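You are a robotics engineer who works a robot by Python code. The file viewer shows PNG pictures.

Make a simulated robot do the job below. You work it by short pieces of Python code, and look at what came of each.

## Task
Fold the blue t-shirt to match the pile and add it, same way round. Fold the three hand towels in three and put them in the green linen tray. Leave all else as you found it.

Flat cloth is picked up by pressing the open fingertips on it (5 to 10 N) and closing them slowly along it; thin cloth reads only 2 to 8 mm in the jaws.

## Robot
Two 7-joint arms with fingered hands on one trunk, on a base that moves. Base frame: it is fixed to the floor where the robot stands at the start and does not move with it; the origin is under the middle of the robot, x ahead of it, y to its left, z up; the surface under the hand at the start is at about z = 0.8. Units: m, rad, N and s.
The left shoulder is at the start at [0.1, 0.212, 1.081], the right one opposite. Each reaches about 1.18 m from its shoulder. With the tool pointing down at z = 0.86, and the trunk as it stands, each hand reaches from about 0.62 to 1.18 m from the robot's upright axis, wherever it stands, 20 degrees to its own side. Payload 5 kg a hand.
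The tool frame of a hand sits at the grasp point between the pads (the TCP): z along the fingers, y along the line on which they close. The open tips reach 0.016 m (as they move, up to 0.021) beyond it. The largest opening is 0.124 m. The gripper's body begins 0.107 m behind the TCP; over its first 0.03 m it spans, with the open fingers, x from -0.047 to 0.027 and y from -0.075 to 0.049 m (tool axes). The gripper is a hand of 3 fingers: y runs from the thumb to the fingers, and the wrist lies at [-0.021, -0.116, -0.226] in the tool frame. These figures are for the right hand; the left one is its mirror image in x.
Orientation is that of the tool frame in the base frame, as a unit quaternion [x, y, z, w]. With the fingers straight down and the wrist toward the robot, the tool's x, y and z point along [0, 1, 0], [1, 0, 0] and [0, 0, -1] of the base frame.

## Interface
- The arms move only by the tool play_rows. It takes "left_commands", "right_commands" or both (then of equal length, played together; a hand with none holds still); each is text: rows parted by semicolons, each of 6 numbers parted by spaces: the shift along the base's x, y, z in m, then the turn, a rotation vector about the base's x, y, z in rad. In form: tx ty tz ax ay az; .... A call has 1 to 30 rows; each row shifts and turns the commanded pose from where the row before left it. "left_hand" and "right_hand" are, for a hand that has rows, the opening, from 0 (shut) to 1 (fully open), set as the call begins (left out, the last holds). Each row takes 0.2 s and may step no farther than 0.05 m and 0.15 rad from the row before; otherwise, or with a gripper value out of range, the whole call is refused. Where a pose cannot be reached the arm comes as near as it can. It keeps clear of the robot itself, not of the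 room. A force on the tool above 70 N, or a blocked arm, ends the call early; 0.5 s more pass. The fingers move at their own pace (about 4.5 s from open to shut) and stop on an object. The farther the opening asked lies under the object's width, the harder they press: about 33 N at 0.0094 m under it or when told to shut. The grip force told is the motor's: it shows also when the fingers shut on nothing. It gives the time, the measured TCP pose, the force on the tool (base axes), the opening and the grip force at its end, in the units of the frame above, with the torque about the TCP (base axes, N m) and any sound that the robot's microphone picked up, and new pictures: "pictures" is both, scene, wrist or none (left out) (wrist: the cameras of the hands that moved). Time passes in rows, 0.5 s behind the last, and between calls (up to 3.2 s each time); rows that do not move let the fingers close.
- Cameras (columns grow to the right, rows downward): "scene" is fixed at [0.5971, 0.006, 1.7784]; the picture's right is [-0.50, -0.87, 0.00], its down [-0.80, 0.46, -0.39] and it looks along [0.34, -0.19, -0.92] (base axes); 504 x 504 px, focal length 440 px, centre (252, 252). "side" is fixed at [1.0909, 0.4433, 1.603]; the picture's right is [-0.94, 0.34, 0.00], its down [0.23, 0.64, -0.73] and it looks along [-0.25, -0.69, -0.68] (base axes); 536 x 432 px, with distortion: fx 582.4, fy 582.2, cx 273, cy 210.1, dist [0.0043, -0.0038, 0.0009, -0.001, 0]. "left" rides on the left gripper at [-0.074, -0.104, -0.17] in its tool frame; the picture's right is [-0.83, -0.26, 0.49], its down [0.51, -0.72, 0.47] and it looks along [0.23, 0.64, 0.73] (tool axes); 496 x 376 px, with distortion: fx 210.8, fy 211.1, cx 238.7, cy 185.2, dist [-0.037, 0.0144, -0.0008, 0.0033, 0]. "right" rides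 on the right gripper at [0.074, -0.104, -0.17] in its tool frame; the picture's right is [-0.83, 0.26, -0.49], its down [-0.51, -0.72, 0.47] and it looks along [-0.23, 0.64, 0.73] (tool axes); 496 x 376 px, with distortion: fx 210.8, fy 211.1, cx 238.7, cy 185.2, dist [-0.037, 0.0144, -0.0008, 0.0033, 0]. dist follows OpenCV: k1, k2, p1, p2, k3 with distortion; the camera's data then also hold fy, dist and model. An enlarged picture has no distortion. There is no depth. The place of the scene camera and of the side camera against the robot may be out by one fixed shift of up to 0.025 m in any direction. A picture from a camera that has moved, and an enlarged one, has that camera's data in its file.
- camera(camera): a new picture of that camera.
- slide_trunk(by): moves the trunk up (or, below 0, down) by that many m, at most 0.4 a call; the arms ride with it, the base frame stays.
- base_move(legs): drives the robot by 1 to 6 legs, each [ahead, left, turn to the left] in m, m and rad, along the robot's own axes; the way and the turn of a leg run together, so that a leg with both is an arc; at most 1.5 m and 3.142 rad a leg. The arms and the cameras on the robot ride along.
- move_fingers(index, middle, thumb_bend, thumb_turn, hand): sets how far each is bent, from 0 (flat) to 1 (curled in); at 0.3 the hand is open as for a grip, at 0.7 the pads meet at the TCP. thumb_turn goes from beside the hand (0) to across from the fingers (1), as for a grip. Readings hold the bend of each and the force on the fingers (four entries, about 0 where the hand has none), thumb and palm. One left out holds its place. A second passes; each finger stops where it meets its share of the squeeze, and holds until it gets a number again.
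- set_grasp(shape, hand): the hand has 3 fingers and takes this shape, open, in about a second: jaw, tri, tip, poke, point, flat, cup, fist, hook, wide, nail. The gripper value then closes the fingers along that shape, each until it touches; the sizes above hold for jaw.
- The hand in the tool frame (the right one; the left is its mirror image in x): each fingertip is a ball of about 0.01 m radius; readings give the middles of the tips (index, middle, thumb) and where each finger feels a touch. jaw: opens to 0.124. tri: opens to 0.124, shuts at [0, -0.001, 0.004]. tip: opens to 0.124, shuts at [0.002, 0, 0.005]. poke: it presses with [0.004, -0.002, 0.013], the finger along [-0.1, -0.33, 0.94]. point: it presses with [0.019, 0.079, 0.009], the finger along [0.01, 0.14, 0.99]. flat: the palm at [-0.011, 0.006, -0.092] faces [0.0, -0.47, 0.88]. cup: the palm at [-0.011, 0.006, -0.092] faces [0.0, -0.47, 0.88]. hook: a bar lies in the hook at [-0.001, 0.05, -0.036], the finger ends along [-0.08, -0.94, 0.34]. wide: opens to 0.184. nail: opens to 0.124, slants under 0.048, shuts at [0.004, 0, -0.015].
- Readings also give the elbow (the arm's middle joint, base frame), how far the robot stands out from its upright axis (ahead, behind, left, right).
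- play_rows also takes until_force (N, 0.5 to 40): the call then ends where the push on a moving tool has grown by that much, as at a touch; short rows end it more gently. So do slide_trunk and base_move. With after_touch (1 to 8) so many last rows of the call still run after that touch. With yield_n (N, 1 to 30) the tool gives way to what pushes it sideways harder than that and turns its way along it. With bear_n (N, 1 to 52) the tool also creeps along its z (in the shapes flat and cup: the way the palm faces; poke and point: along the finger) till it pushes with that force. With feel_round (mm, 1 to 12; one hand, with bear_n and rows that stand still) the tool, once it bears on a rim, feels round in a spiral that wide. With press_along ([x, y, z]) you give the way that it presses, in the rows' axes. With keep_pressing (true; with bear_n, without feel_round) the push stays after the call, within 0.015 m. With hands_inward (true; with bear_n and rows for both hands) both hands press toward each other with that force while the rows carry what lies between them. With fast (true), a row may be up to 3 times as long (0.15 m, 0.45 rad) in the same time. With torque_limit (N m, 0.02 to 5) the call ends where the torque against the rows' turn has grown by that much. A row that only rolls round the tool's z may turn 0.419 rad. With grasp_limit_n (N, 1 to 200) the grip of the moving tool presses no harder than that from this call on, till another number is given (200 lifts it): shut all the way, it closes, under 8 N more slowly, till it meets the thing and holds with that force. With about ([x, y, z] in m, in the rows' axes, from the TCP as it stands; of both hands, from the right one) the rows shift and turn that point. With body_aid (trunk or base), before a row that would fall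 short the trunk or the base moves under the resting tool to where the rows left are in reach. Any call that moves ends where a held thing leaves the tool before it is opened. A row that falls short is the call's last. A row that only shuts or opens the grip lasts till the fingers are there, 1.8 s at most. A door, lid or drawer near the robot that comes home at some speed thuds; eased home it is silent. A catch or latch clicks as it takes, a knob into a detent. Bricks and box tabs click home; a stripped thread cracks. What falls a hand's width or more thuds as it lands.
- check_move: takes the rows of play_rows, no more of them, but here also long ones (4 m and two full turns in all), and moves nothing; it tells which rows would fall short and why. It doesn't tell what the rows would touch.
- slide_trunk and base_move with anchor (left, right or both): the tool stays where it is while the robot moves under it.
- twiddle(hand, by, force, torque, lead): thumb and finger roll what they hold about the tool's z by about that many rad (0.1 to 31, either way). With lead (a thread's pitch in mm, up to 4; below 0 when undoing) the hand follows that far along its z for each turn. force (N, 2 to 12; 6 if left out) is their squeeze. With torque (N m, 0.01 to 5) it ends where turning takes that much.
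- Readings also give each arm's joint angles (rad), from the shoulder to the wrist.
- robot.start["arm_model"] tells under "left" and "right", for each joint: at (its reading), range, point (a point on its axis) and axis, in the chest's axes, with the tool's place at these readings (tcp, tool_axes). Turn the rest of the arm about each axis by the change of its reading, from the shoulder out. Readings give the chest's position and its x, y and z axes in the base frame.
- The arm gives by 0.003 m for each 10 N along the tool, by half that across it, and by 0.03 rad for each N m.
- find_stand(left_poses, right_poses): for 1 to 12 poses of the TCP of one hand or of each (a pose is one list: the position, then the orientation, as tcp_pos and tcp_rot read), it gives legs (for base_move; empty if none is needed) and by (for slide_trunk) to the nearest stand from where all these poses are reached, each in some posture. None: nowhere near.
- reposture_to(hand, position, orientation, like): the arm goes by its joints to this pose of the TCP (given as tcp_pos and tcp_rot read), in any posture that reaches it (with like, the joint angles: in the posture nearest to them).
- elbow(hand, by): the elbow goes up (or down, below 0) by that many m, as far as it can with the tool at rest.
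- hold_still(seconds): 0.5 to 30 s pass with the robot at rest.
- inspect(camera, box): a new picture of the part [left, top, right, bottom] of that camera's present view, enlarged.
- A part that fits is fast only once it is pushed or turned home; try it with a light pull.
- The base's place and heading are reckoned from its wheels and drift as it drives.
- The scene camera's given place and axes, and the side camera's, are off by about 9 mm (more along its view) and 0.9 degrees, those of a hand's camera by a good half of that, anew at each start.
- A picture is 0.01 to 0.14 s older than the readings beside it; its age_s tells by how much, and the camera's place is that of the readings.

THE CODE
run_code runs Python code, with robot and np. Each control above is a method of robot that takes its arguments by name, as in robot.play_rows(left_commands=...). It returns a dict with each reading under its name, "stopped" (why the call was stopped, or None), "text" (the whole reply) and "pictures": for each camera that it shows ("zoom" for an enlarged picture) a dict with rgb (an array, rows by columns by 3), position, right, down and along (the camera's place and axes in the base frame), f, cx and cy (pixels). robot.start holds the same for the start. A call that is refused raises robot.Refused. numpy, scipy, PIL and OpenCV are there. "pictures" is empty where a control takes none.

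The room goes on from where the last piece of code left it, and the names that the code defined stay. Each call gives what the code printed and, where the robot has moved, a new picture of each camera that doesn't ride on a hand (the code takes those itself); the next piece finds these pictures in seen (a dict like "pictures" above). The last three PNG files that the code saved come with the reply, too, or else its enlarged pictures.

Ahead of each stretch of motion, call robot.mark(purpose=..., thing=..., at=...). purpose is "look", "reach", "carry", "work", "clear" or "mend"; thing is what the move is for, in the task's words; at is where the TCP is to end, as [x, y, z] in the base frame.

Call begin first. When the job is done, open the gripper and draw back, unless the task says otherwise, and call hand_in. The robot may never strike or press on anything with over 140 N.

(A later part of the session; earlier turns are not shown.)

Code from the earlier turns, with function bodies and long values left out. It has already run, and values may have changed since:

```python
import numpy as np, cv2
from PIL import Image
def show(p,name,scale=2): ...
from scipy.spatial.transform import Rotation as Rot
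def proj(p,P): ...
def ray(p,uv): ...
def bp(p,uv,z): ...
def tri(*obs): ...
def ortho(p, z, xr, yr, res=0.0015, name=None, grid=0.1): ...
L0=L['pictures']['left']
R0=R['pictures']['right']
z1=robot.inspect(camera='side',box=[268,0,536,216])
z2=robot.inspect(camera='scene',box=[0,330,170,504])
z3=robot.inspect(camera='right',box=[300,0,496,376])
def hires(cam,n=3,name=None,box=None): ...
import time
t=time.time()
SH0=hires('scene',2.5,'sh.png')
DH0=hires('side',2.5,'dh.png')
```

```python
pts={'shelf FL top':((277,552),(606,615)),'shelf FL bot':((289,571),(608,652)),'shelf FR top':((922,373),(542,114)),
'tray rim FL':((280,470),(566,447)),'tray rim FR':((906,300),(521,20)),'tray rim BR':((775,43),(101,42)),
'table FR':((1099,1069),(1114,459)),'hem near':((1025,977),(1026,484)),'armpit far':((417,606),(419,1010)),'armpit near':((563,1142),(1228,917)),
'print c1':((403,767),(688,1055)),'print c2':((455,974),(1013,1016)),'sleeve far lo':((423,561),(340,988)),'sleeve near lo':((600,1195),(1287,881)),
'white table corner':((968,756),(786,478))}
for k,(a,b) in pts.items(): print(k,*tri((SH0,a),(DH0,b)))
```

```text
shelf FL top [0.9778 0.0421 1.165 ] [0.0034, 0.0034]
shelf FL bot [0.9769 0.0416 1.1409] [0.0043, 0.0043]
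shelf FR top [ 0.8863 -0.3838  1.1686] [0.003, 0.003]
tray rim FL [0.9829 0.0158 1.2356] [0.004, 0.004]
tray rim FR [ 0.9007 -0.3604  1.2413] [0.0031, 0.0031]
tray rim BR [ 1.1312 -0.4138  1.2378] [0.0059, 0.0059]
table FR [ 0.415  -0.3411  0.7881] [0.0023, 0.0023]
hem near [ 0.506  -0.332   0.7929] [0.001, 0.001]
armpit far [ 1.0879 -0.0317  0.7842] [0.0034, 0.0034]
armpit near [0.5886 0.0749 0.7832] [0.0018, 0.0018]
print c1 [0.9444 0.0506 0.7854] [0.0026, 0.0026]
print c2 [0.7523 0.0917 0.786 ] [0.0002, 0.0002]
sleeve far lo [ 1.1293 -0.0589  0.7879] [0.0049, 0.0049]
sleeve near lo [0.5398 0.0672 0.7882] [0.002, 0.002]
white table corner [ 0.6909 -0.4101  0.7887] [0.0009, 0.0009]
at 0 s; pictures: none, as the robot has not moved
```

```python
from scipy.spatial.transform import Slerp
from scipy.optimize import least_squares
np.set_printoptions(precision=4,suppress=True,linewidth=170)
# table heading from shirt/table edges
a=bp(SH0,(1099,1069),0.79); b=bp(SH0,(557,1259),0.79); print('front edge',np.degrees(np.arctan2(-(b-a)[0],(b-a)[1])))
a=bp(SH0,(266,528),0.79); b=bp(SH0,(0,602),0.79); print('back edge',np.degrees(np.arctan2(-(b-a)[0],(b-a)[1])))
a=bp(SH0,(1099,1069),0.79); b=bp(SH0,(808,426),0.79); print('right edge',np.degrees(np.arctan2((b-a)[1],(b-a)[0])))
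TH=np.radians(-11.6)
RT=Rot.from_euler('z',TH)
def W(p): return RT.apply(np.asarray(p,float))      # table (v,u,z) -> base
def T(p): return RT.inv().apply(np.asarray(p,float)) # base -> table (v,u,z)
R_DOWN=Rot.from_matrix(np.array([[0,1,0],[1,0,0],[0,0,-1]]).T)
def ori(yaw=0,pitch=0,roll=0):
    """yaw about z from table heading (deg); pitch>0: fingers point forward (along tool y); roll>0 fingers point to the left"""
    return RT*Rot.from_euler('z',yaw,degrees=True)*Rot.from_euler('x',roll,degrees=True)*Rot.from_euler('y',-pitch,degrees=True)*R_DOWN
AM=robot.start['arm_model']
def fk(hand,q,chest=None,full=False):
    m=AM[hand]; Rm=np.eye(3); t=np.zeros(3); pts=[]
    for i in range(7):
        p=np.array(m['point'][i]); a=np.array(m['axis'][i]); a=a/np.linalg.norm(a)
        pts.append(Rm@p+t)
        Ri=Rot.from_rotvec(a*(q[i]-m['at'][i])).as_matrix()
        t=Rm@(p-Ri@p)+t; Rm=Rm@Ri
    pos=Rm@np.array(m['tcp'])+t; Rt=Rm@np.array(m['tool_axes']).T
    if chest is not None:
        cp,cR=chest; pos=cp+cR@pos; Rt=cR@Rt; pts=[cp+cR@p for p in pts]
    return (pos,Rt,np.array(pts)) if full else (pos,Rt)
def chest_of(r): return np.array(r['chest position']),np.array(r['chest axes']).T
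ST=robot.start
for h in('left','right'):
    p,Rt,pts=fk(h,ST[h+'_joint angles'],chest_of(ST),True); print(p,ST[h+'_tcp_pos']); print(pts)
sh={'hem near':(1025,977),'hem far':(811,493),'armpit far':(417,606),'armpit near':(563,1142),'sl far lo':(423,561),'sl near lo':(600,1195),'shoulder far':(189,713),'collar far':(146,866),'collar near':(173,1044),'neck far':(163,842),
'print a':(336,786),'print b':(403,767),'print c':(455,974),'print d':(383,998),'table FR':(1099,1069),'table back':(266,528)}
for k,uv in sh.items(): print(k,T(bp(SH0,uv,0.79)))
def pose(p,R): return list(map(float,W(p)))+list(map(float,R.as_quat()))
Lp=[pose([0.68,0.42,0.80],ori()),pose([0.86,0.42,1.04],ori()),pose([0.59,0.42,0.80],ori()),pose([0.86,0.42,0.80],ori()),pose([0.62,0.42,1.04],ori())]
Rp=[pose([0.68,-0.195,0.80],ori()),pose([0.86,-0.195,1.04],ori()),pose([0.59,-0.195,0.80],ori()),pose([0.86,-0.195,0.80],ori()),pose([0.62,-0.195,1.04],ori())]
print(robot.find_stand(left_poses=Lp,right_poses=Rp)['text'])
```

```text
front edge -12.50922815294937
back edge -11.58536082853298
right edge -11.793374693843441
[0.6807 0.2406 0.964 ] [0.6809, 0.2403, 0.9647]
[[0.0999 0.1279 1.0816]
 [0.0999 0.2117 1.0816]
 [0.1703 0.3326 1.0495]
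 [0.3643 0.6011 0.9889]
 [0.451  0.5041 1.0548]
 [0.5674 0.263  1.1908]
 [0.6001 0.2628 1.1464]]
[ 0.6618 -0.3511  1.0042] [0.6619, -0.3508, 1.0039]
[[ 0.0999 -0.128   1.0816]
 [ 0.0999 -0.2117  1.0816]
 [ 0.148  -0.3424  1.0469]
 [ 0.2906 -0.641   0.9839]
 [ 0.3905 -0.5716  1.0643]
 [ 0.5453 -0.374   1.2292]
 [ 0.5786 -0.3737  1.1854]]
hem near [ 0.5631 -0.2251  0.79  ]
hem far [ 1.0639 -0.2266  0.79  ]
armpit far [1.0659 0.1889 0.79  ]
armpit near [0.5631 0.1901 0.79  ]
sl far lo [1.112  0.1714 0.79  ]
sl near lo [0.517 0.173 0.79 ]
shoulder far [1.025  0.4201 0.79  ]
collar far [0.8934 0.4802 0.79  ]
collar near [0.7368 0.4807 0.79  ]
neck far [0.9102 0.4624 0.79  ]
print a [0.9126 0.3031 0.79  ]
print b [0.911  0.2403 0.79  ]
print c [0.7178 0.2408 0.79  ]
print d [0.7179 0.3042 0.79  ]
table FR [ 0.4772 -0.2514  0.79  ]
table back [1.1976 0.3137 0.79  ]
legs: [[0.0, 0.075, 0.0]]
by: 0.0
at 0 s; pictures: scene, side
```

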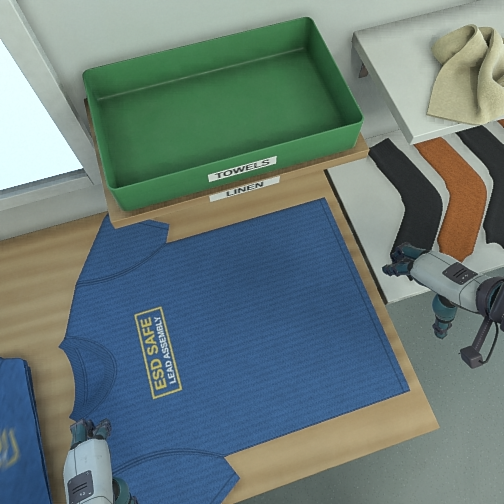

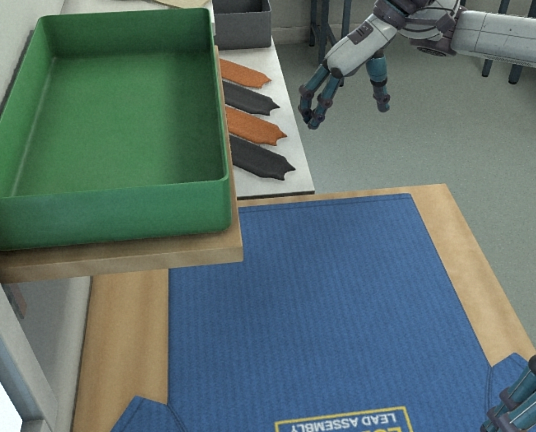

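```python
CAM={'left':dict(pos=np.array([-0.074,-0.104,-0.17])),'right':dict(pos=np.array([0.074,-0.104,-0.17]))}
for h,p in(('left',L0),('right',R0)):
    Rt=Rot.from_quat(ST[h+'_tcp_rot']); 
    CAM[h]=dict(pos=Rt.inv().apply(p['position']-np.array(ST[h+'_tcp_pos'])),right=Rt.inv().apply(p['right']),down=Rt.inv().apply(p['down']),along=Rt.inv().apply(p['along']),p=p)
def handcam(h,pos,Rt):
    c=CAM[h]; p=dict(c['p']); p['position']=np.asarray(pos)+Rt.apply(c['pos'])
    for k in('right','down','along'): p[k]=Rt.apply(c[k])
    return p
pile=np.array([[0.6,0.54,0.83],[0.6,0.84,0.83],[0.97,0.84,0.83],[0.97,0.54,0.83]])
ims=[]
for pos,o in [([0.62,0.45,1.08],ori(55)),([0.66,0.45,1.10],ori(70,-15)),([0.60,0.52,1.05],ori(45)),([0.62,0.40,1.10],ori(40,-30))]:
    c=handcam('left',W(pos),o); uv=proj(c,W(pile))
    im=L0['rgb'].copy(); cv2.polylines(im,[uv.astype(np.int32)],True,(255,0,0),2); ims.append(im)
Image.fromarray(np.vstack([np.hstack(ims[:2]),np.hstack(ims[2:])])).save('t.png')
print(T(ST['left_tcp_pos']),T(ST['right_tcp_pos']))
def ik(hand,pos,Rt,q0,chest,w=0.01):
    rg=np.array(AM[hand]['range']); Rm=Rt.as_matrix(); q0=np.clip(q0,rg[:,0]+1e-3,rg[:,1]-1e-3)
    def f(q):
        p,R_=fk(hand,q,chest); return np.r_[(p-pos),0.3*Rot.from_matrix(R_@Rm.T).as_rotvec(),w*(q-q0)*0.1]
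    s=least_squares(f,q0,bounds=(rg[:,0],rg[:,1]),max_nfev=60)
    e=f(s.x); return s.x,np.linalg.norm(e[:3]),np.linalg.norm(e[3:6])/0.3
```

```text
[0.6187 0.3723 0.9647] [ 0.7189 -0.2105  1.0039]
at 0 s; pictures: t.png
```

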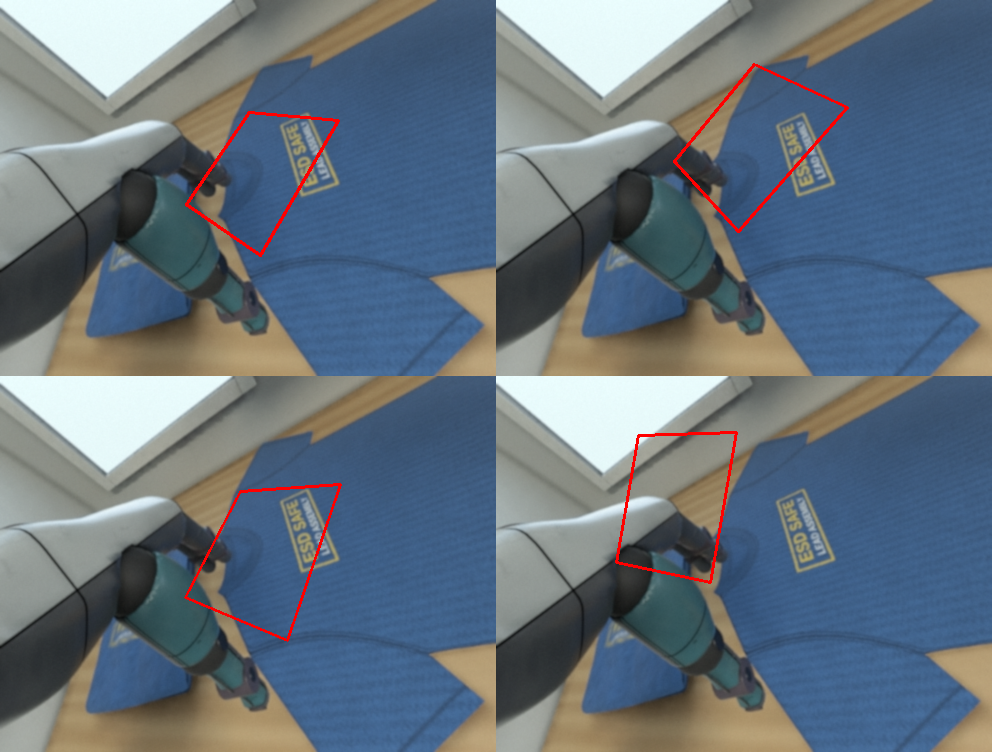

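```python
def upd(r):
    global ST
    ST=r; return r
def cur(h): return np.array(ST[h+'_tcp_pos']),Rot.from_quat(ST[h+'_tcp_rot'])
from scipy.interpolate import CubicSpline, PchipInterpolator
def path_rows(h,wps,n,ease=True,start=None,ts=None):
    """wps: list of (pos_base,Rot). smooth path through them, n rows."""
    p0,R0_=start if start is not None else cur(h)
    P=np.array([p0]+[np.asarray(w[0],float) for w in wps]); Rs=Rot.concatenate([R0_]+[w[1] for w in wps])
    if ts is None:
        d=np.maximum(np.linalg.norm(np.diff(P,axis=0),axis=1),(Rs[1:]*Rs[:-1].inv()).magnitude()/3)+1e-6
        ts=np.r_[0,np.cumsum(d)]
    ts=np.asarray(ts,float); ts=ts/ts[-1]
    s=np.linspace(0,1,n+1)
    if ease and n>3:
        k=min(2.5,n/3); i=np.arange(n)+0.5; w=np.minimum(1,np.minimum(i/k,(n-i)/k)); w=np.maximum(w,0.25); s=np.r_[0,np.cumsum(w)]; s/=s[-1]
    pos=PchipInterpolator(ts,P)(s); rot=Slerp(ts,Rs)(np.clip(s,0,1))
    return np.hstack([np.diff(pos,axis=0),(rot[1:]*rot[:-1].inv()).as_rotvec()])
def fmt(rows): return '; '.join(' '.join('%.5f'%x for x in r) for r in rows)
def plan(left=None,right=None,step=0.04,rstep=0.12,ts=None,ease=True,nmin=1):
    for n in range(nmin,200):
        out={}
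        for h,w in(('left',left),('right',right)):
            if w is not None: out[h]=path_rows(h,w,n,ease,ts=ts)
        if all(np.linalg.norm(r[:,:3],axis=1).max()<=step and np.linalg.norm(r[:,3:],axis=1).max()<=rstep for r in out.values()): return out
def check(rows):
    n=len(next(iter(rows.values())))
    if n>30:
        k=int(np.ceil(n/30)); rr={}
        for h,r in rows.items():
            o=[]
            for i in range(0,n,k):
                Rr=Rot.identity()
                for x in r[i:i+k]: Rr=Rot.from_rotvec(x[3:])*Rr
                o.append(np.r_[r[i:i+k,:3].sum(0),Rr.as_rotvec()])
            rr[h]=np.array(o)
        rows=rr
    return robot.check_move(**{h+'_commands':fmt(r) for h,r in rows.items()})['text']
def brief(r=None):
    r=r or ST
    print('t',r['time_s'],'stopped:',r['stopped'])
    for h in('left','right'):
        Rr=(RT.inv()*Rot.from_quat(r[h+'_tcp_rot'])*R_DOWN.inv()).as_euler('ZXY',degrees=True)
        print(' ',h,'T',T(r[h+'_tcp_pos']),'yaw,roll,-pitch',Rr.round(1),'F',r[h+'_ft_force'],'w',r[h+'_grip_width'],'g',r[h+'_grasp_force'],'elbowT',T(r[h+'_elbow']).round(2))
def play(rows,**kw):
    n=len(next(iter(rows.values())))
    k=int(np.ceil(n/30)); m=int(np.ceil(n/k))
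    for i in range(0,n,m):
        kk=dict(kw)
        if i+m<n: kk.pop('pictures',None)
        r=upd(robot.play_rows(**{h+'_commands':fmt(x[i:i+m]) for h,x in rows.items()},**kk))
        if r['stopped']: print('STOPPED',r['stopped']); break
    return r
def mark(purpose,thing,at): robot.mark(purpose=purpose,thing=thing,at=[float(x) for x in at])
tgt=W([0.60,0.60,1.06])
rows=plan(left=[(tgt,ori(50))])
print(len(rows['left']),check(rows))
```

```text
9 every row is in reach
left fingertips at the last pose, as now bent (base frame): [[0.77, 0.504, 1.056], [0.755, 0.525, 1.055], [0.652, 0.423, 1.058]]
at 0 s; pictures: scene, side
```

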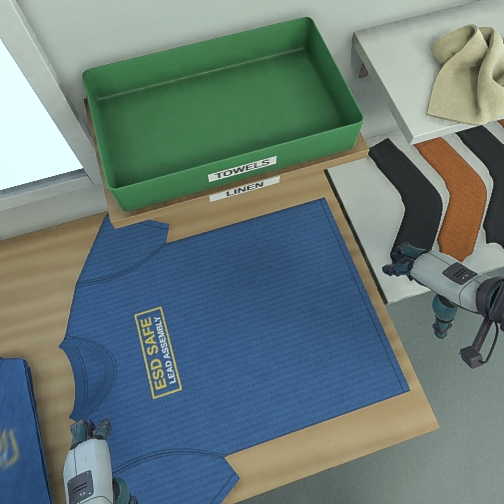

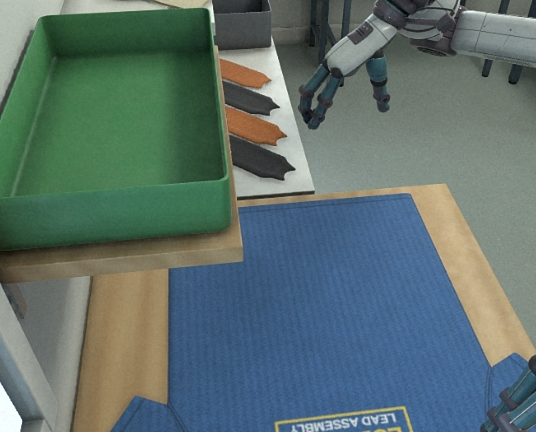

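```python
mark('look','the pile',tgt)
r=play(rows,left_hand=0.55,pictures='wrist'); brief()
L1=robot.camera(camera='left')['pictures']['left']; show(L1,'l.png')
def orthoT(p,z,vr,ur,res=0.001,name=None,grid=0.05):
    q=dict(p)
    for k in('position','right','down','along'): q[k]=T(p[k])
    return ortho(q,z,vr,ur,res,name,grid)
orthoT(L1,0.83,(0.4,1.25),(0.2,1.2),name='o1.png')
```

```text
t 2.2 stopped: None
  left T [0.6004 0.5998 1.06  ] yaw,roll,-pitch [49.8 -0.1  0.1] F [0.1, 0.0, 0.2] w 0.0676 g 0.0 elbowT [0.17 0.69 1.06]
  right T [ 0.719  -0.2106  1.0038] yaw,roll,-pitch [11.8  0.4 -0.2] F [0.2, -0.2, 0.1] w 0.1239 g 0.0 elbowT [ 0.41 -0.57  0.98]
at 2 s; pictures: scene, side, l.png, o1.png
```

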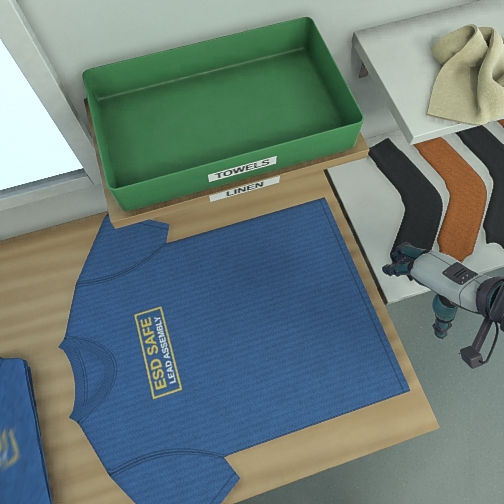

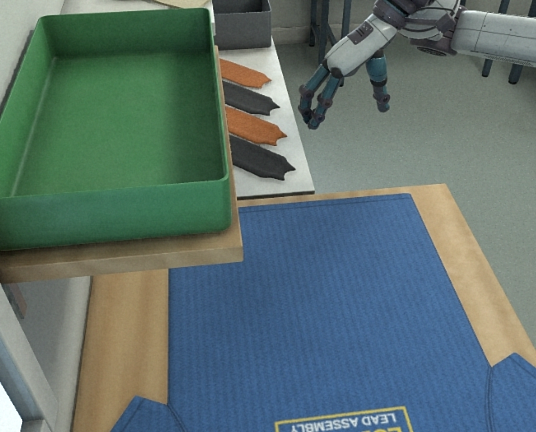

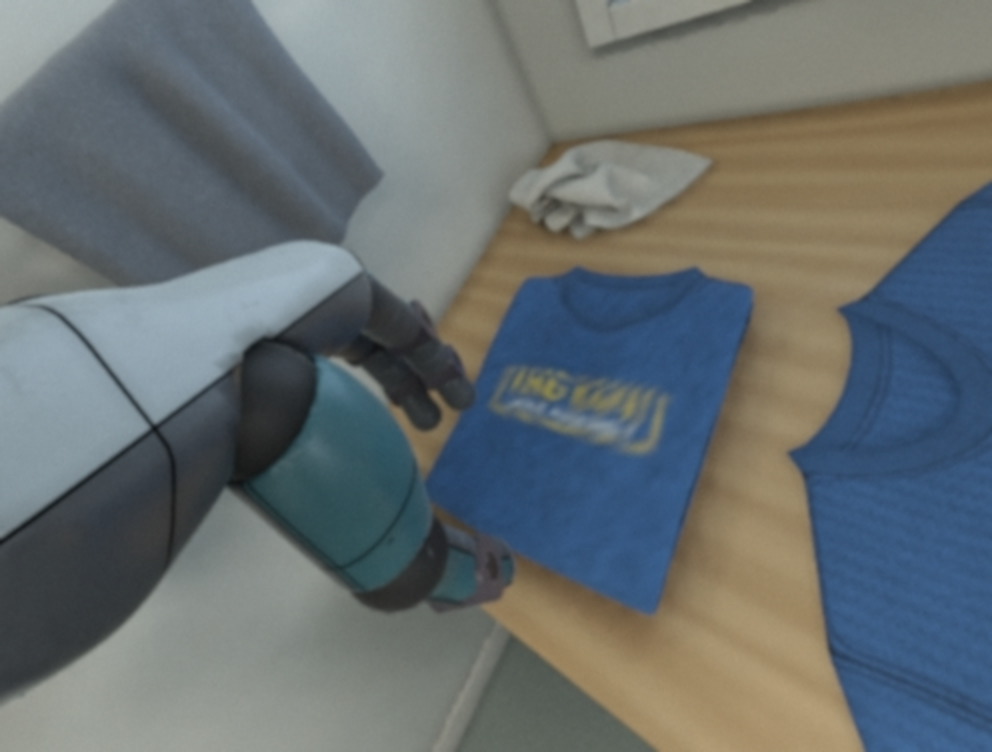

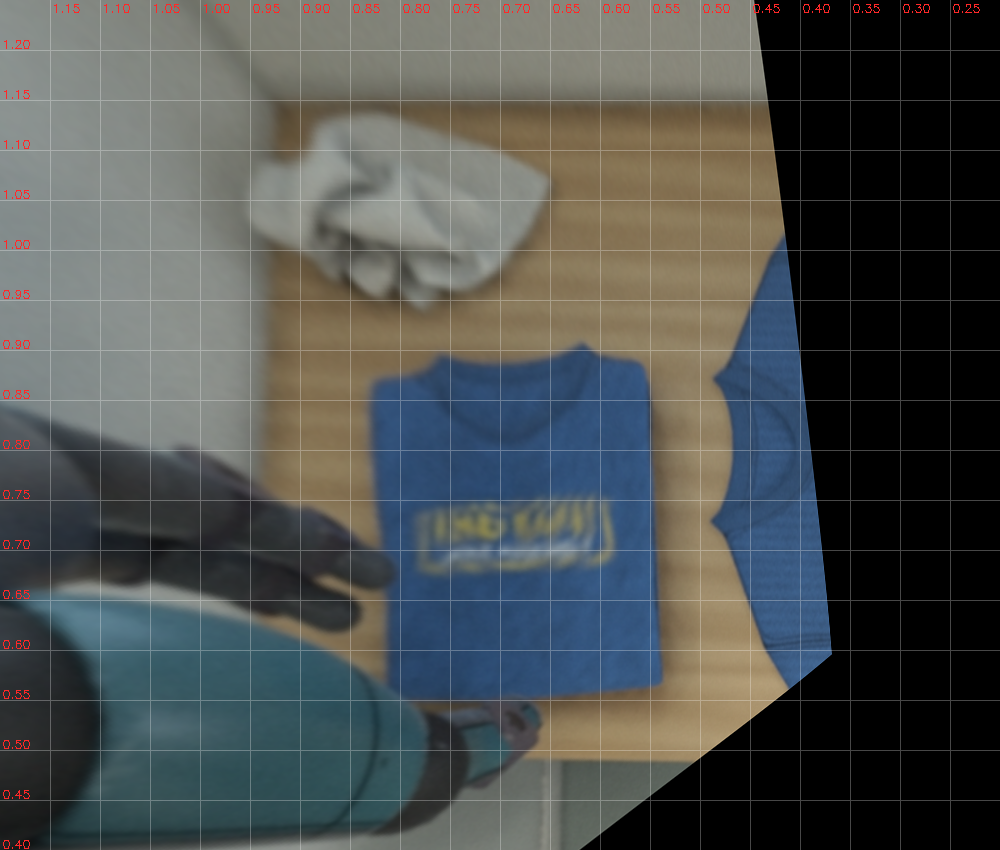

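```python
z1=robot.inspect(camera='left',box=[240,40,380,146]); show(z1['pictures']['zoom'],'z1.png',2)
z2=robot.inspect(camera='left',box=[0,0,220,167]); show(z2['pictures']['zoom'],'z2.png',2)
SH1=hires('scene',2.5,'sh.png')
```

```text
at 2 s; pictures: z1.png, z2.png, sh.png
```

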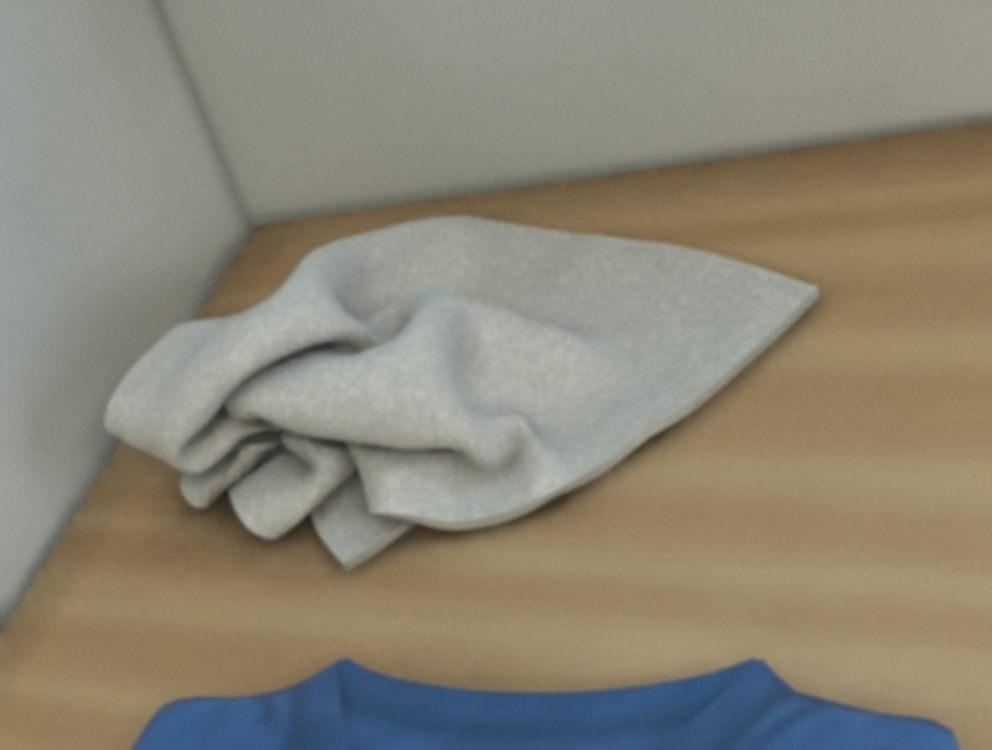

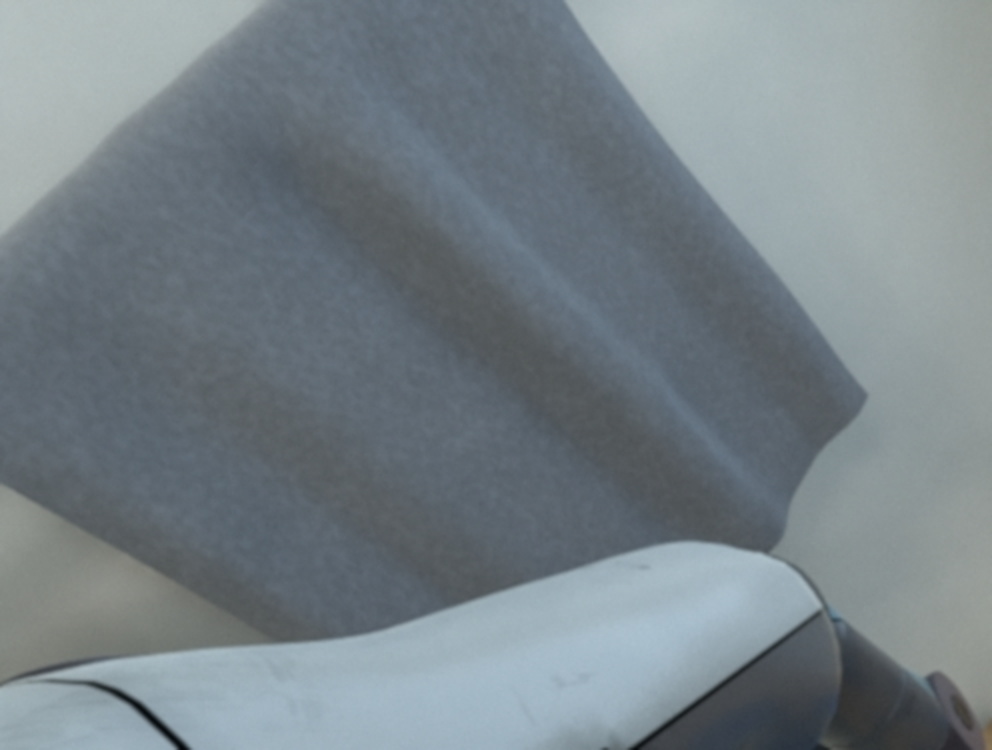

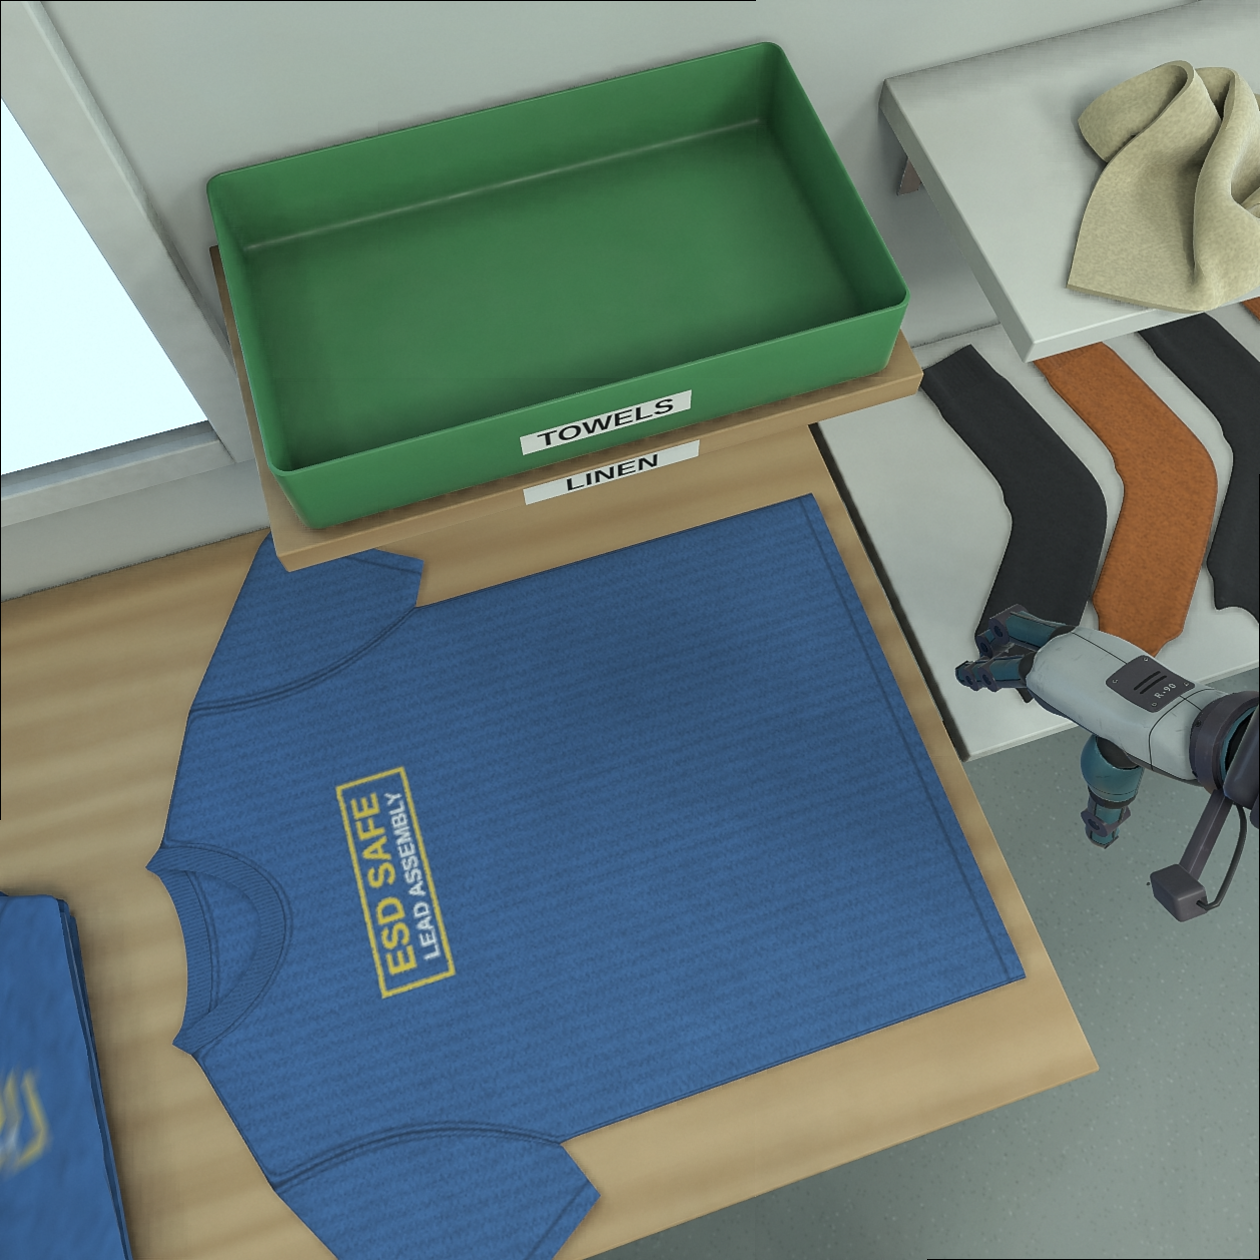

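```python
LH1=hires('left',3,'lh.png',box=[190,110,430,340])
print(tri((SH1,(57,897)),(L1,(752/2,287/2))))
X,e=tri((L0,(172/2,668/2)),(L1,(425/2,485/2))); print(T(X),e)
X,e=tri((L0,(378/2,622/2)),(L1,(655/2,612/2))); print(T(X),e)
X,e=tri((SH1,(57,897)),(L1,(752/2,287/2))); print(T(X),e)
for nm,a,b in(('collar far',(146,866),(840,309)),('collar near',(173,1044),(789,453))):
    X,e=tri((SH1,a),(L1,np.array(b)/2)); print(nm,T(X),e,T(bp(L1,np.array(b)/2,0.79)))
for z in(0.82,0.83,0.84):
    print(z,[T(bp(L1,np.array(b)/2,z))[:2].round(3).tolist() for b in((752,287),(655,612),(425,485),(524,280),(576,268),(695,268))])
for b in((553,143),(440,325),(495,612),(660,750),(990,80)): print(T(bp(L1,np.array(b)/2,0.79)))
```

```text
(array([0.9767, 0.3623, 0.825 ]), [0.0076, 0.0076])
[0.5604 0.799  0.8426] [0.0025, 0.0025]
[0.5695 0.5365 0.8375] [0.0003, 0.0003]
[0.8839 0.5513 0.825 ] [0.0076, 0.0076]
collar far [0.8962 0.4835 0.7894] [0.0037, 0.0037] [0.8991 0.4861 0.79  ]
collar near [0.7426 0.488  0.7775] [0.0046, 0.0046] [0.7425 0.4898 0.79  ]
0.82 [[0.893, 0.559], [0.569, 0.539], [0.561, 0.817], [0.871, 0.836], [0.899, 0.765], [0.912, 0.62]]
0.83 [[0.886, 0.557], [0.569, 0.538], [0.562, 0.809], [0.864, 0.827], [0.891, 0.758], [0.904, 0.617]]
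0.84 [[0.879, 0.555], [0.57, 0.536], [0.563, 0.8], [0.857, 0.818], [0.884, 0.751], [0.897, 0.613]]
[1.2002 0.9637 0.79  ]
[0.7873 0.9764 0.79  ]
[0.4869 0.6786 0.79  ]
[0.4798 0.5078 0.79  ]
[1.2002 0.4283 0.79  ]
at 2 s; pictures: lh.png
```

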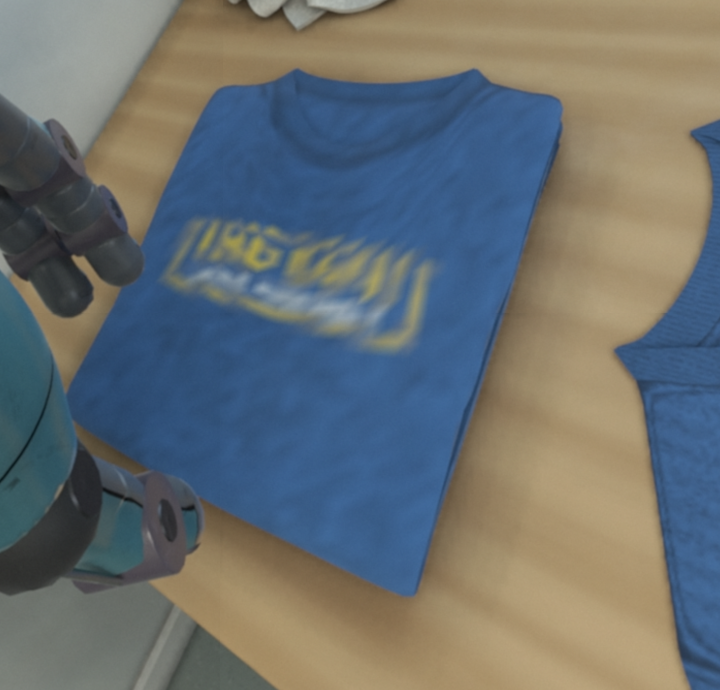

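```python
def bpu(p,uv,u):
    o,d=ray(p,uv); o=T(o); d=T(d); return o+d*(u-o[1])/d[1]
for u in(0.86,0.90,0.94):
    print(u,[bpu(L1,np.array(b)/2,u)[[0,2]].round(3).tolist() for b in((383,175),(345,240),(250,0),(125,0),(0,105),(0,218),(120,283))])
print(T(L1['position']))
print(ST['left_joint angles'],ST['chest position'],ST['stands out'])
```

```text
0.86 [[0.814, 1.061], [0.735, 1.054], [0.819, 1.22], [0.747, 1.261], [0.646, 1.265], [0.591, 1.235], [0.592, 1.171]]
0.9 [[0.837, 1.043], [0.75, 1.036], [0.843, 1.219], [0.763, 1.264], [0.652, 1.269], [0.591, 1.236], [0.593, 1.165]]
0.94 [[0.86, 1.025], [0.765, 1.018], [0.867, 1.218], [0.78, 1.268], [0.658, 1.272], [0.591, 1.236], [0.593, 1.159]]
[0.5895 0.4731 1.2306]
[1.955, 1.182, -0.796, 1.941, 1.004, -1.911, 1.121] [0.0839, -0.0002, 1.0939] [0.78, 0.3, 0.74, 0.74]
at 2 s; pictures: none, as the robot has not moved
```

```python
def base_pose(): 
    x,y,th=ST['robot x, y, heading']; return T([x,y,0])[:2],np.degrees(th-TH)
def leg_to(v,u,head_deg):
    x,y,th=ST['robot x, y, heading']; g=W([v,u,0])[:2]-np.array([x,y]); dth=np.radians(head_deg)+TH-th
    a=th+dth/2; k=1 if abs(dth)<1e-4 else (dth/2)/np.sin(dth/2)
    return [float(k*(np.cos(a)*g[0]+np.sin(a)*g[1])),float(k*(-np.sin(a)*g[0]+np.cos(a)*g[1])),float(dth)]
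print(ST['left_fingertips'])
mark('reach','the blue t-shirt',W([0.68,0.415,0.81]))
r=upd(robot.base_move(legs=[leg_to(0.0,0.11,0)])); brief(); print(base_pose())
print({k:v for k,v in r['pictures']['scene'].items() if k!='rgb'})
```

```text
[[-0.0079, 0.0442, 0.0047], [0.0149, 0.0448, 0.0051], [-0.0004, -0.0457, 0.0031]]
t 4.2 stopped: None
  left T [0.7045 0.5758 1.0596] yaw,roll,-pitch [38.3  0.   0. ] F [-0.3, 0.0, 0.5] w 0.0676 g 0.1 elbowT [0.3  0.75 1.06]
  right T [ 0.6598 -0.2426  1.0039] yaw,roll,-pitch [ 0.2  0.4 -0.2] F [-0.1, -0.2, 0.1] w 0.1239 g 0.0 elbowT [ 0.29 -0.53  0.98]
(array([-0.0004,  0.1061]), np.float64(0.4846187744620295))
{'position': array([0.5971, 0.006 , 1.7784]), 'right': array([-0.4952, -0.8688,  0.    ]), 'down': array([-0.8016,  0.4568, -0.3857]), 'along': array([ 0.3351, -0.191 , -0.9226]), 'f': 439.7, 'cx': 252.0, 'cy': 252.0, 'age_s': 0.039}
at 4 s; pictures: scene, side
```

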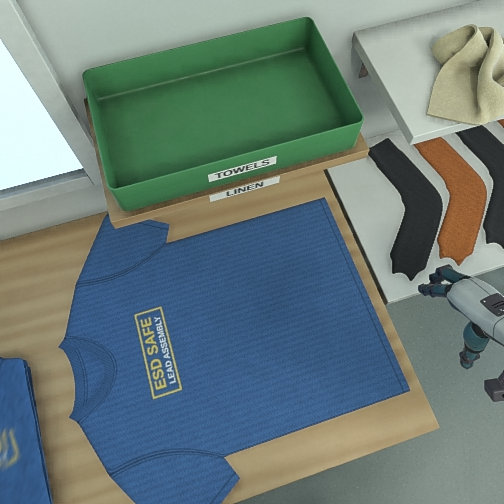

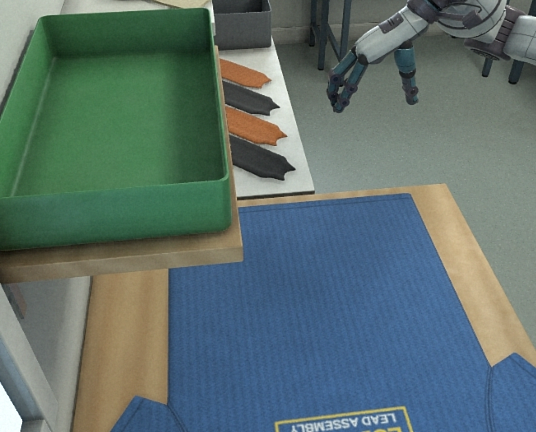

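```python
L2=robot.camera(camera='left')['pictures']['left']; R2=robot.camera(camera='right')['pictures']['right']
show(L2,'l0.png')
rows=plan(left=[(W([0.68,0.43,0.90]),ori(5)),(W([0.68,0.415,0.84]),ori())],right=[(W([0.678,-0.2,0.89]),ori()),(W([0.68,-0.195,0.84]),ori())],ts=[0,0.75,1])
c=check(rows); print(len(rows['left']),c)
if 'every row' in c:
    mark('reach','the blue t-shirt',W([0.68,0.415,0.84]))
    play(rows,left_hand=0.5,right_hand=0.5); brief()
    L3=robot.camera(camera='left')['pictures']['left']; R3=robot.camera(camera='right')['pictures']['right']
    a=orthoT(L3,0.79,(0.5,1.1),(0.1,0.6)); b=orthoT(R3,0.79,(0.5,1.1),(-0.35,0.15))
    Image.fromarray(np.hstack([a,b])).save('o1.png')
    SH2=hires('scene',2.5)
    im=SH2['rgb'].copy()
    def tips(h,r=None):
        r=r or ST; return np.array(r[h+'_tcp_pos'])+Rot.from_quat(r[h+'_tcp_rot']).apply(np.array(r[h+'_fingertips']))
    for h in('left','right'):
        for uv in proj(SH2,tips(h)): cv2.circle(im,tuple(int(x) for x in uv),11,(255,0,0),1)
    Image.fromarray(im).save('sh.png')
```

```text
11 every row is in reach
left fingertips at the last pose, as now bent (base frame): [[0.791, 0.253, 0.835], [0.796, 0.275, 0.835], [0.705, 0.279, 0.837]]
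right fingertips at the last pose, as now bent (base frame): [[0.698, -0.333, 0.836], [0.694, -0.358, 0.835], [0.556, -0.314, 0.838]]
t 6.9 stopped: None
  left T [0.6799 0.4148 0.8404] yaw,roll,-pitch [-0.   0.2  0.1] F [-0.4, -0.5, 0.9] w 0.0612 g 0.0 elbowT [0.27 0.76 0.99]
  right T [ 0.68   -0.1955  0.8399] yaw,roll,-pitch [ 0.2 -0.1  0.1] F [0.0, -0.3, 0.2] w 0.0631 g 0.1 elbowT [ 0.28 -0.52  0.92]
at 7 s; pictures: scene, side, l0.png, o1.png, sh.png
```

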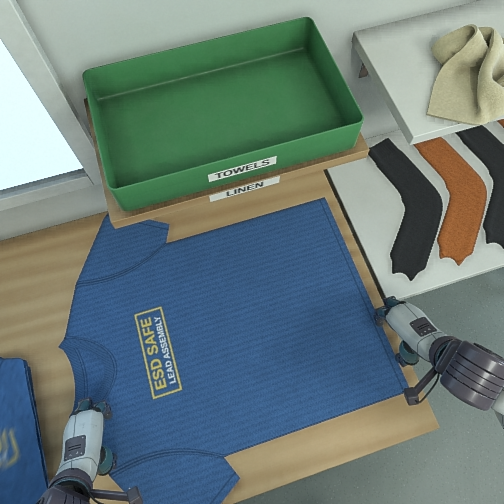

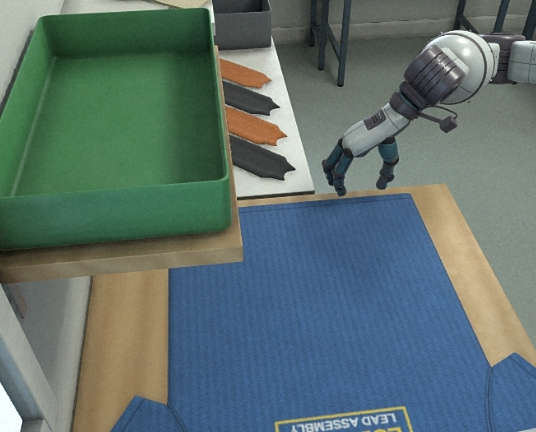

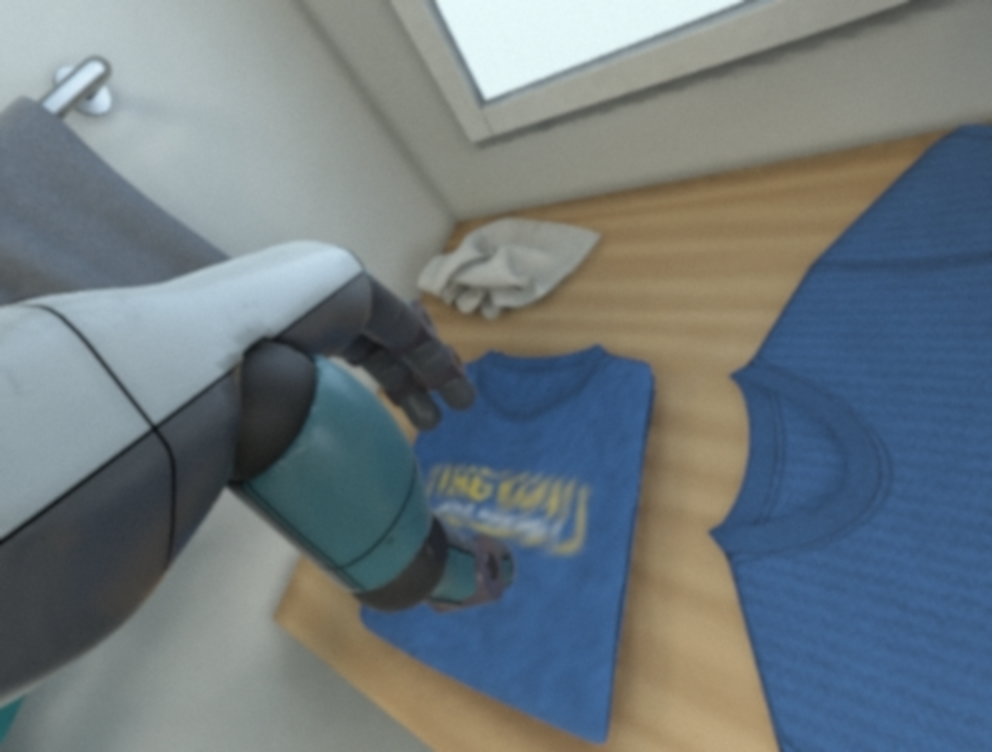

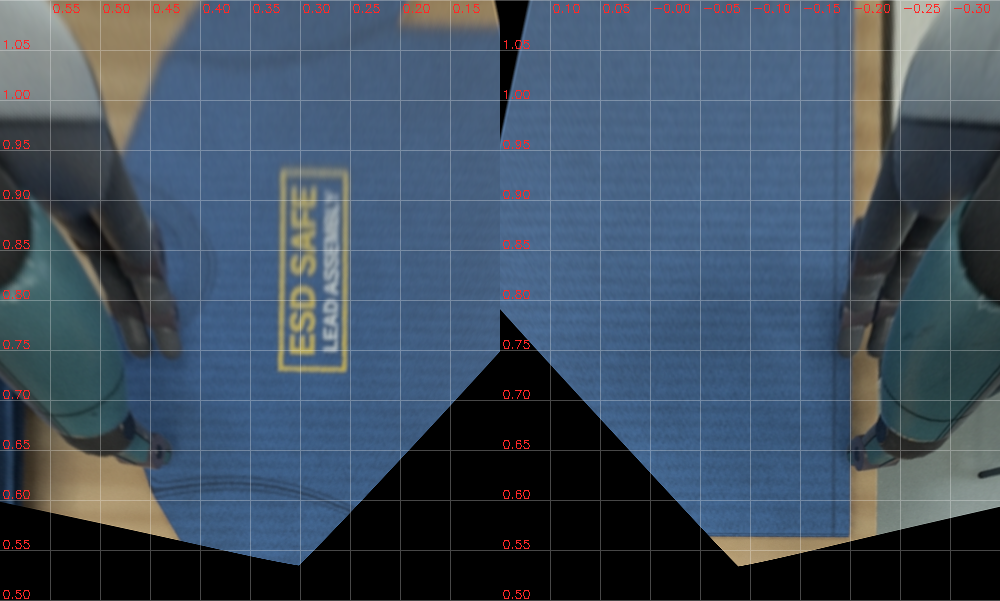

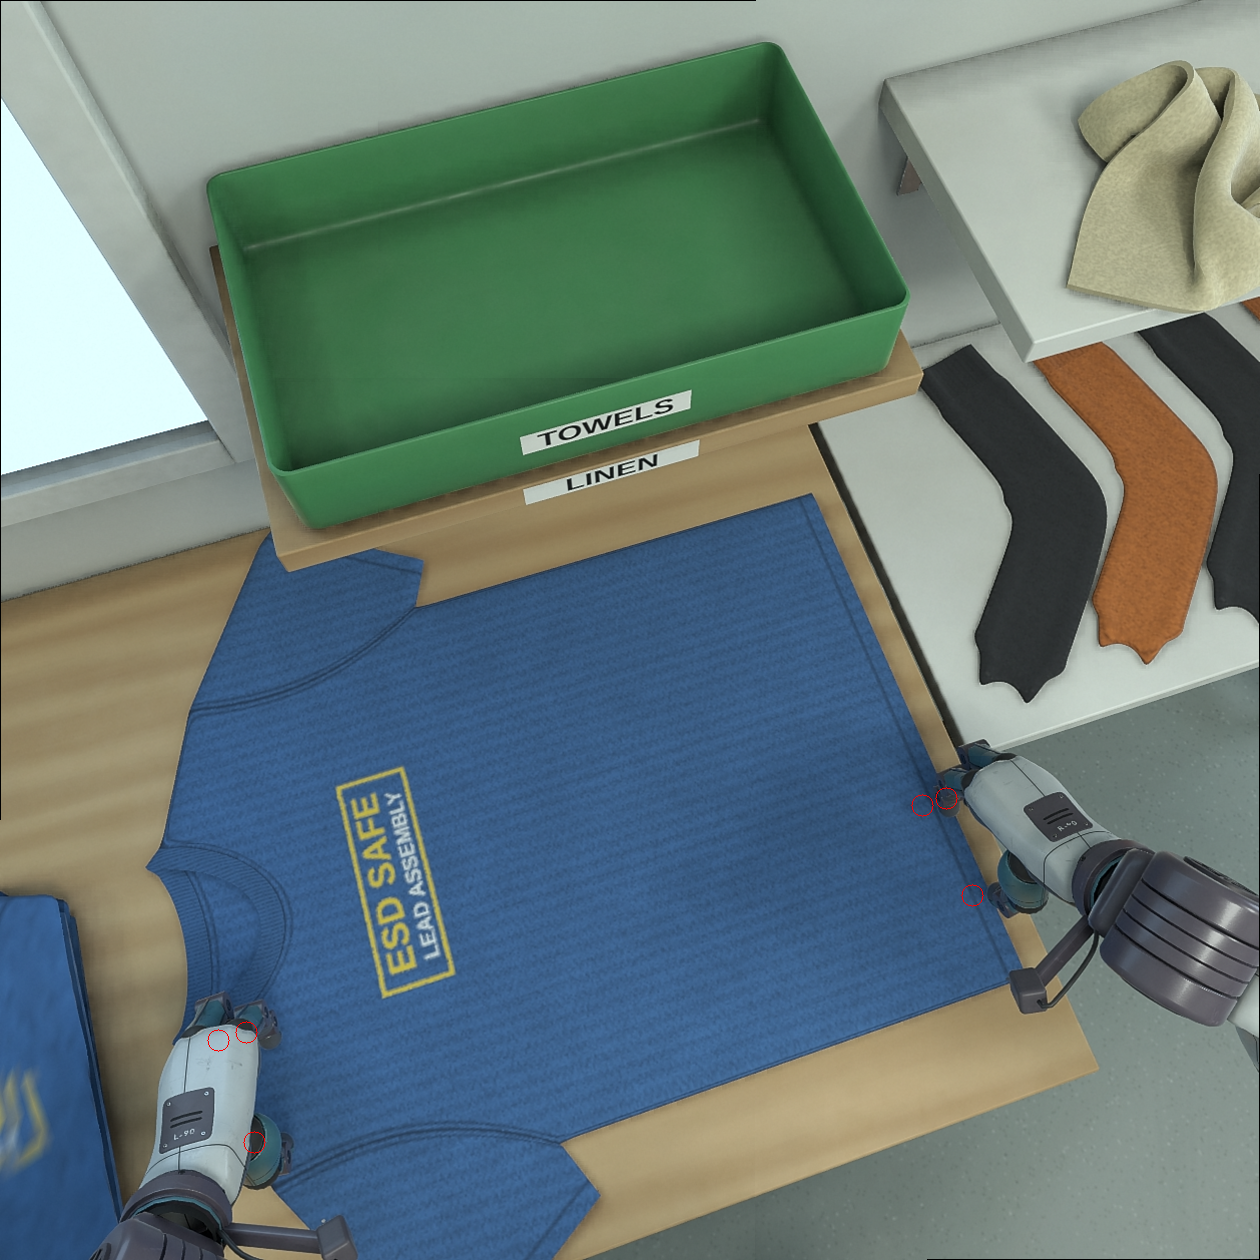

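```python
def tipview(cam,h,half=40,corr=None,scale=1):
    p=robot.camera(camera=cam)['pictures'][cam]
    if corr: p=corr(p,cam)
    c=proj(p,tips(h).mean(0)); H,Wd=p['rgb'].shape[:2]
    l=int(np.clip(c[0]-half,0,Wd-2*half)); t=int(np.clip(c[1]-half,0,H-2*half))
    z=robot.inspect(camera=cam,box=[l,t,l+2*half,t+2*half])['pictures']['zoom']
    if corr: z=corr(z,cam)
    im=z['rgb'].copy()
    for P in tips(h):
        uv=proj(z,P); rr=0.01*z['f']/((P-z['position'])@z['along'])
        cv2.circle(im,tuple(int(round(x)) for x in uv),int(rr),(255,0,0),1)
    return z,im
za,a=tipview('scene','right',45); zb,b=tipview('scene','left',45); zc,c=tipview('side','right',50)
zd,d=tipview('right','right',70); ze,e=tipview('left','left',70)
def padto(x,h,w): o=np.zeros((h,w,3),np.uint8); o[:x.shape[0],:x.shape[1]]=x; return o
Image.fromarray(np.vstack([np.hstack([padto(x,504,540) for x in(a,b,c)]),np.hstack([padto(x,504,540) for x in(d,e,e*0)])])).save('t.png')
```

```text
at 7 s; pictures: t.png
```

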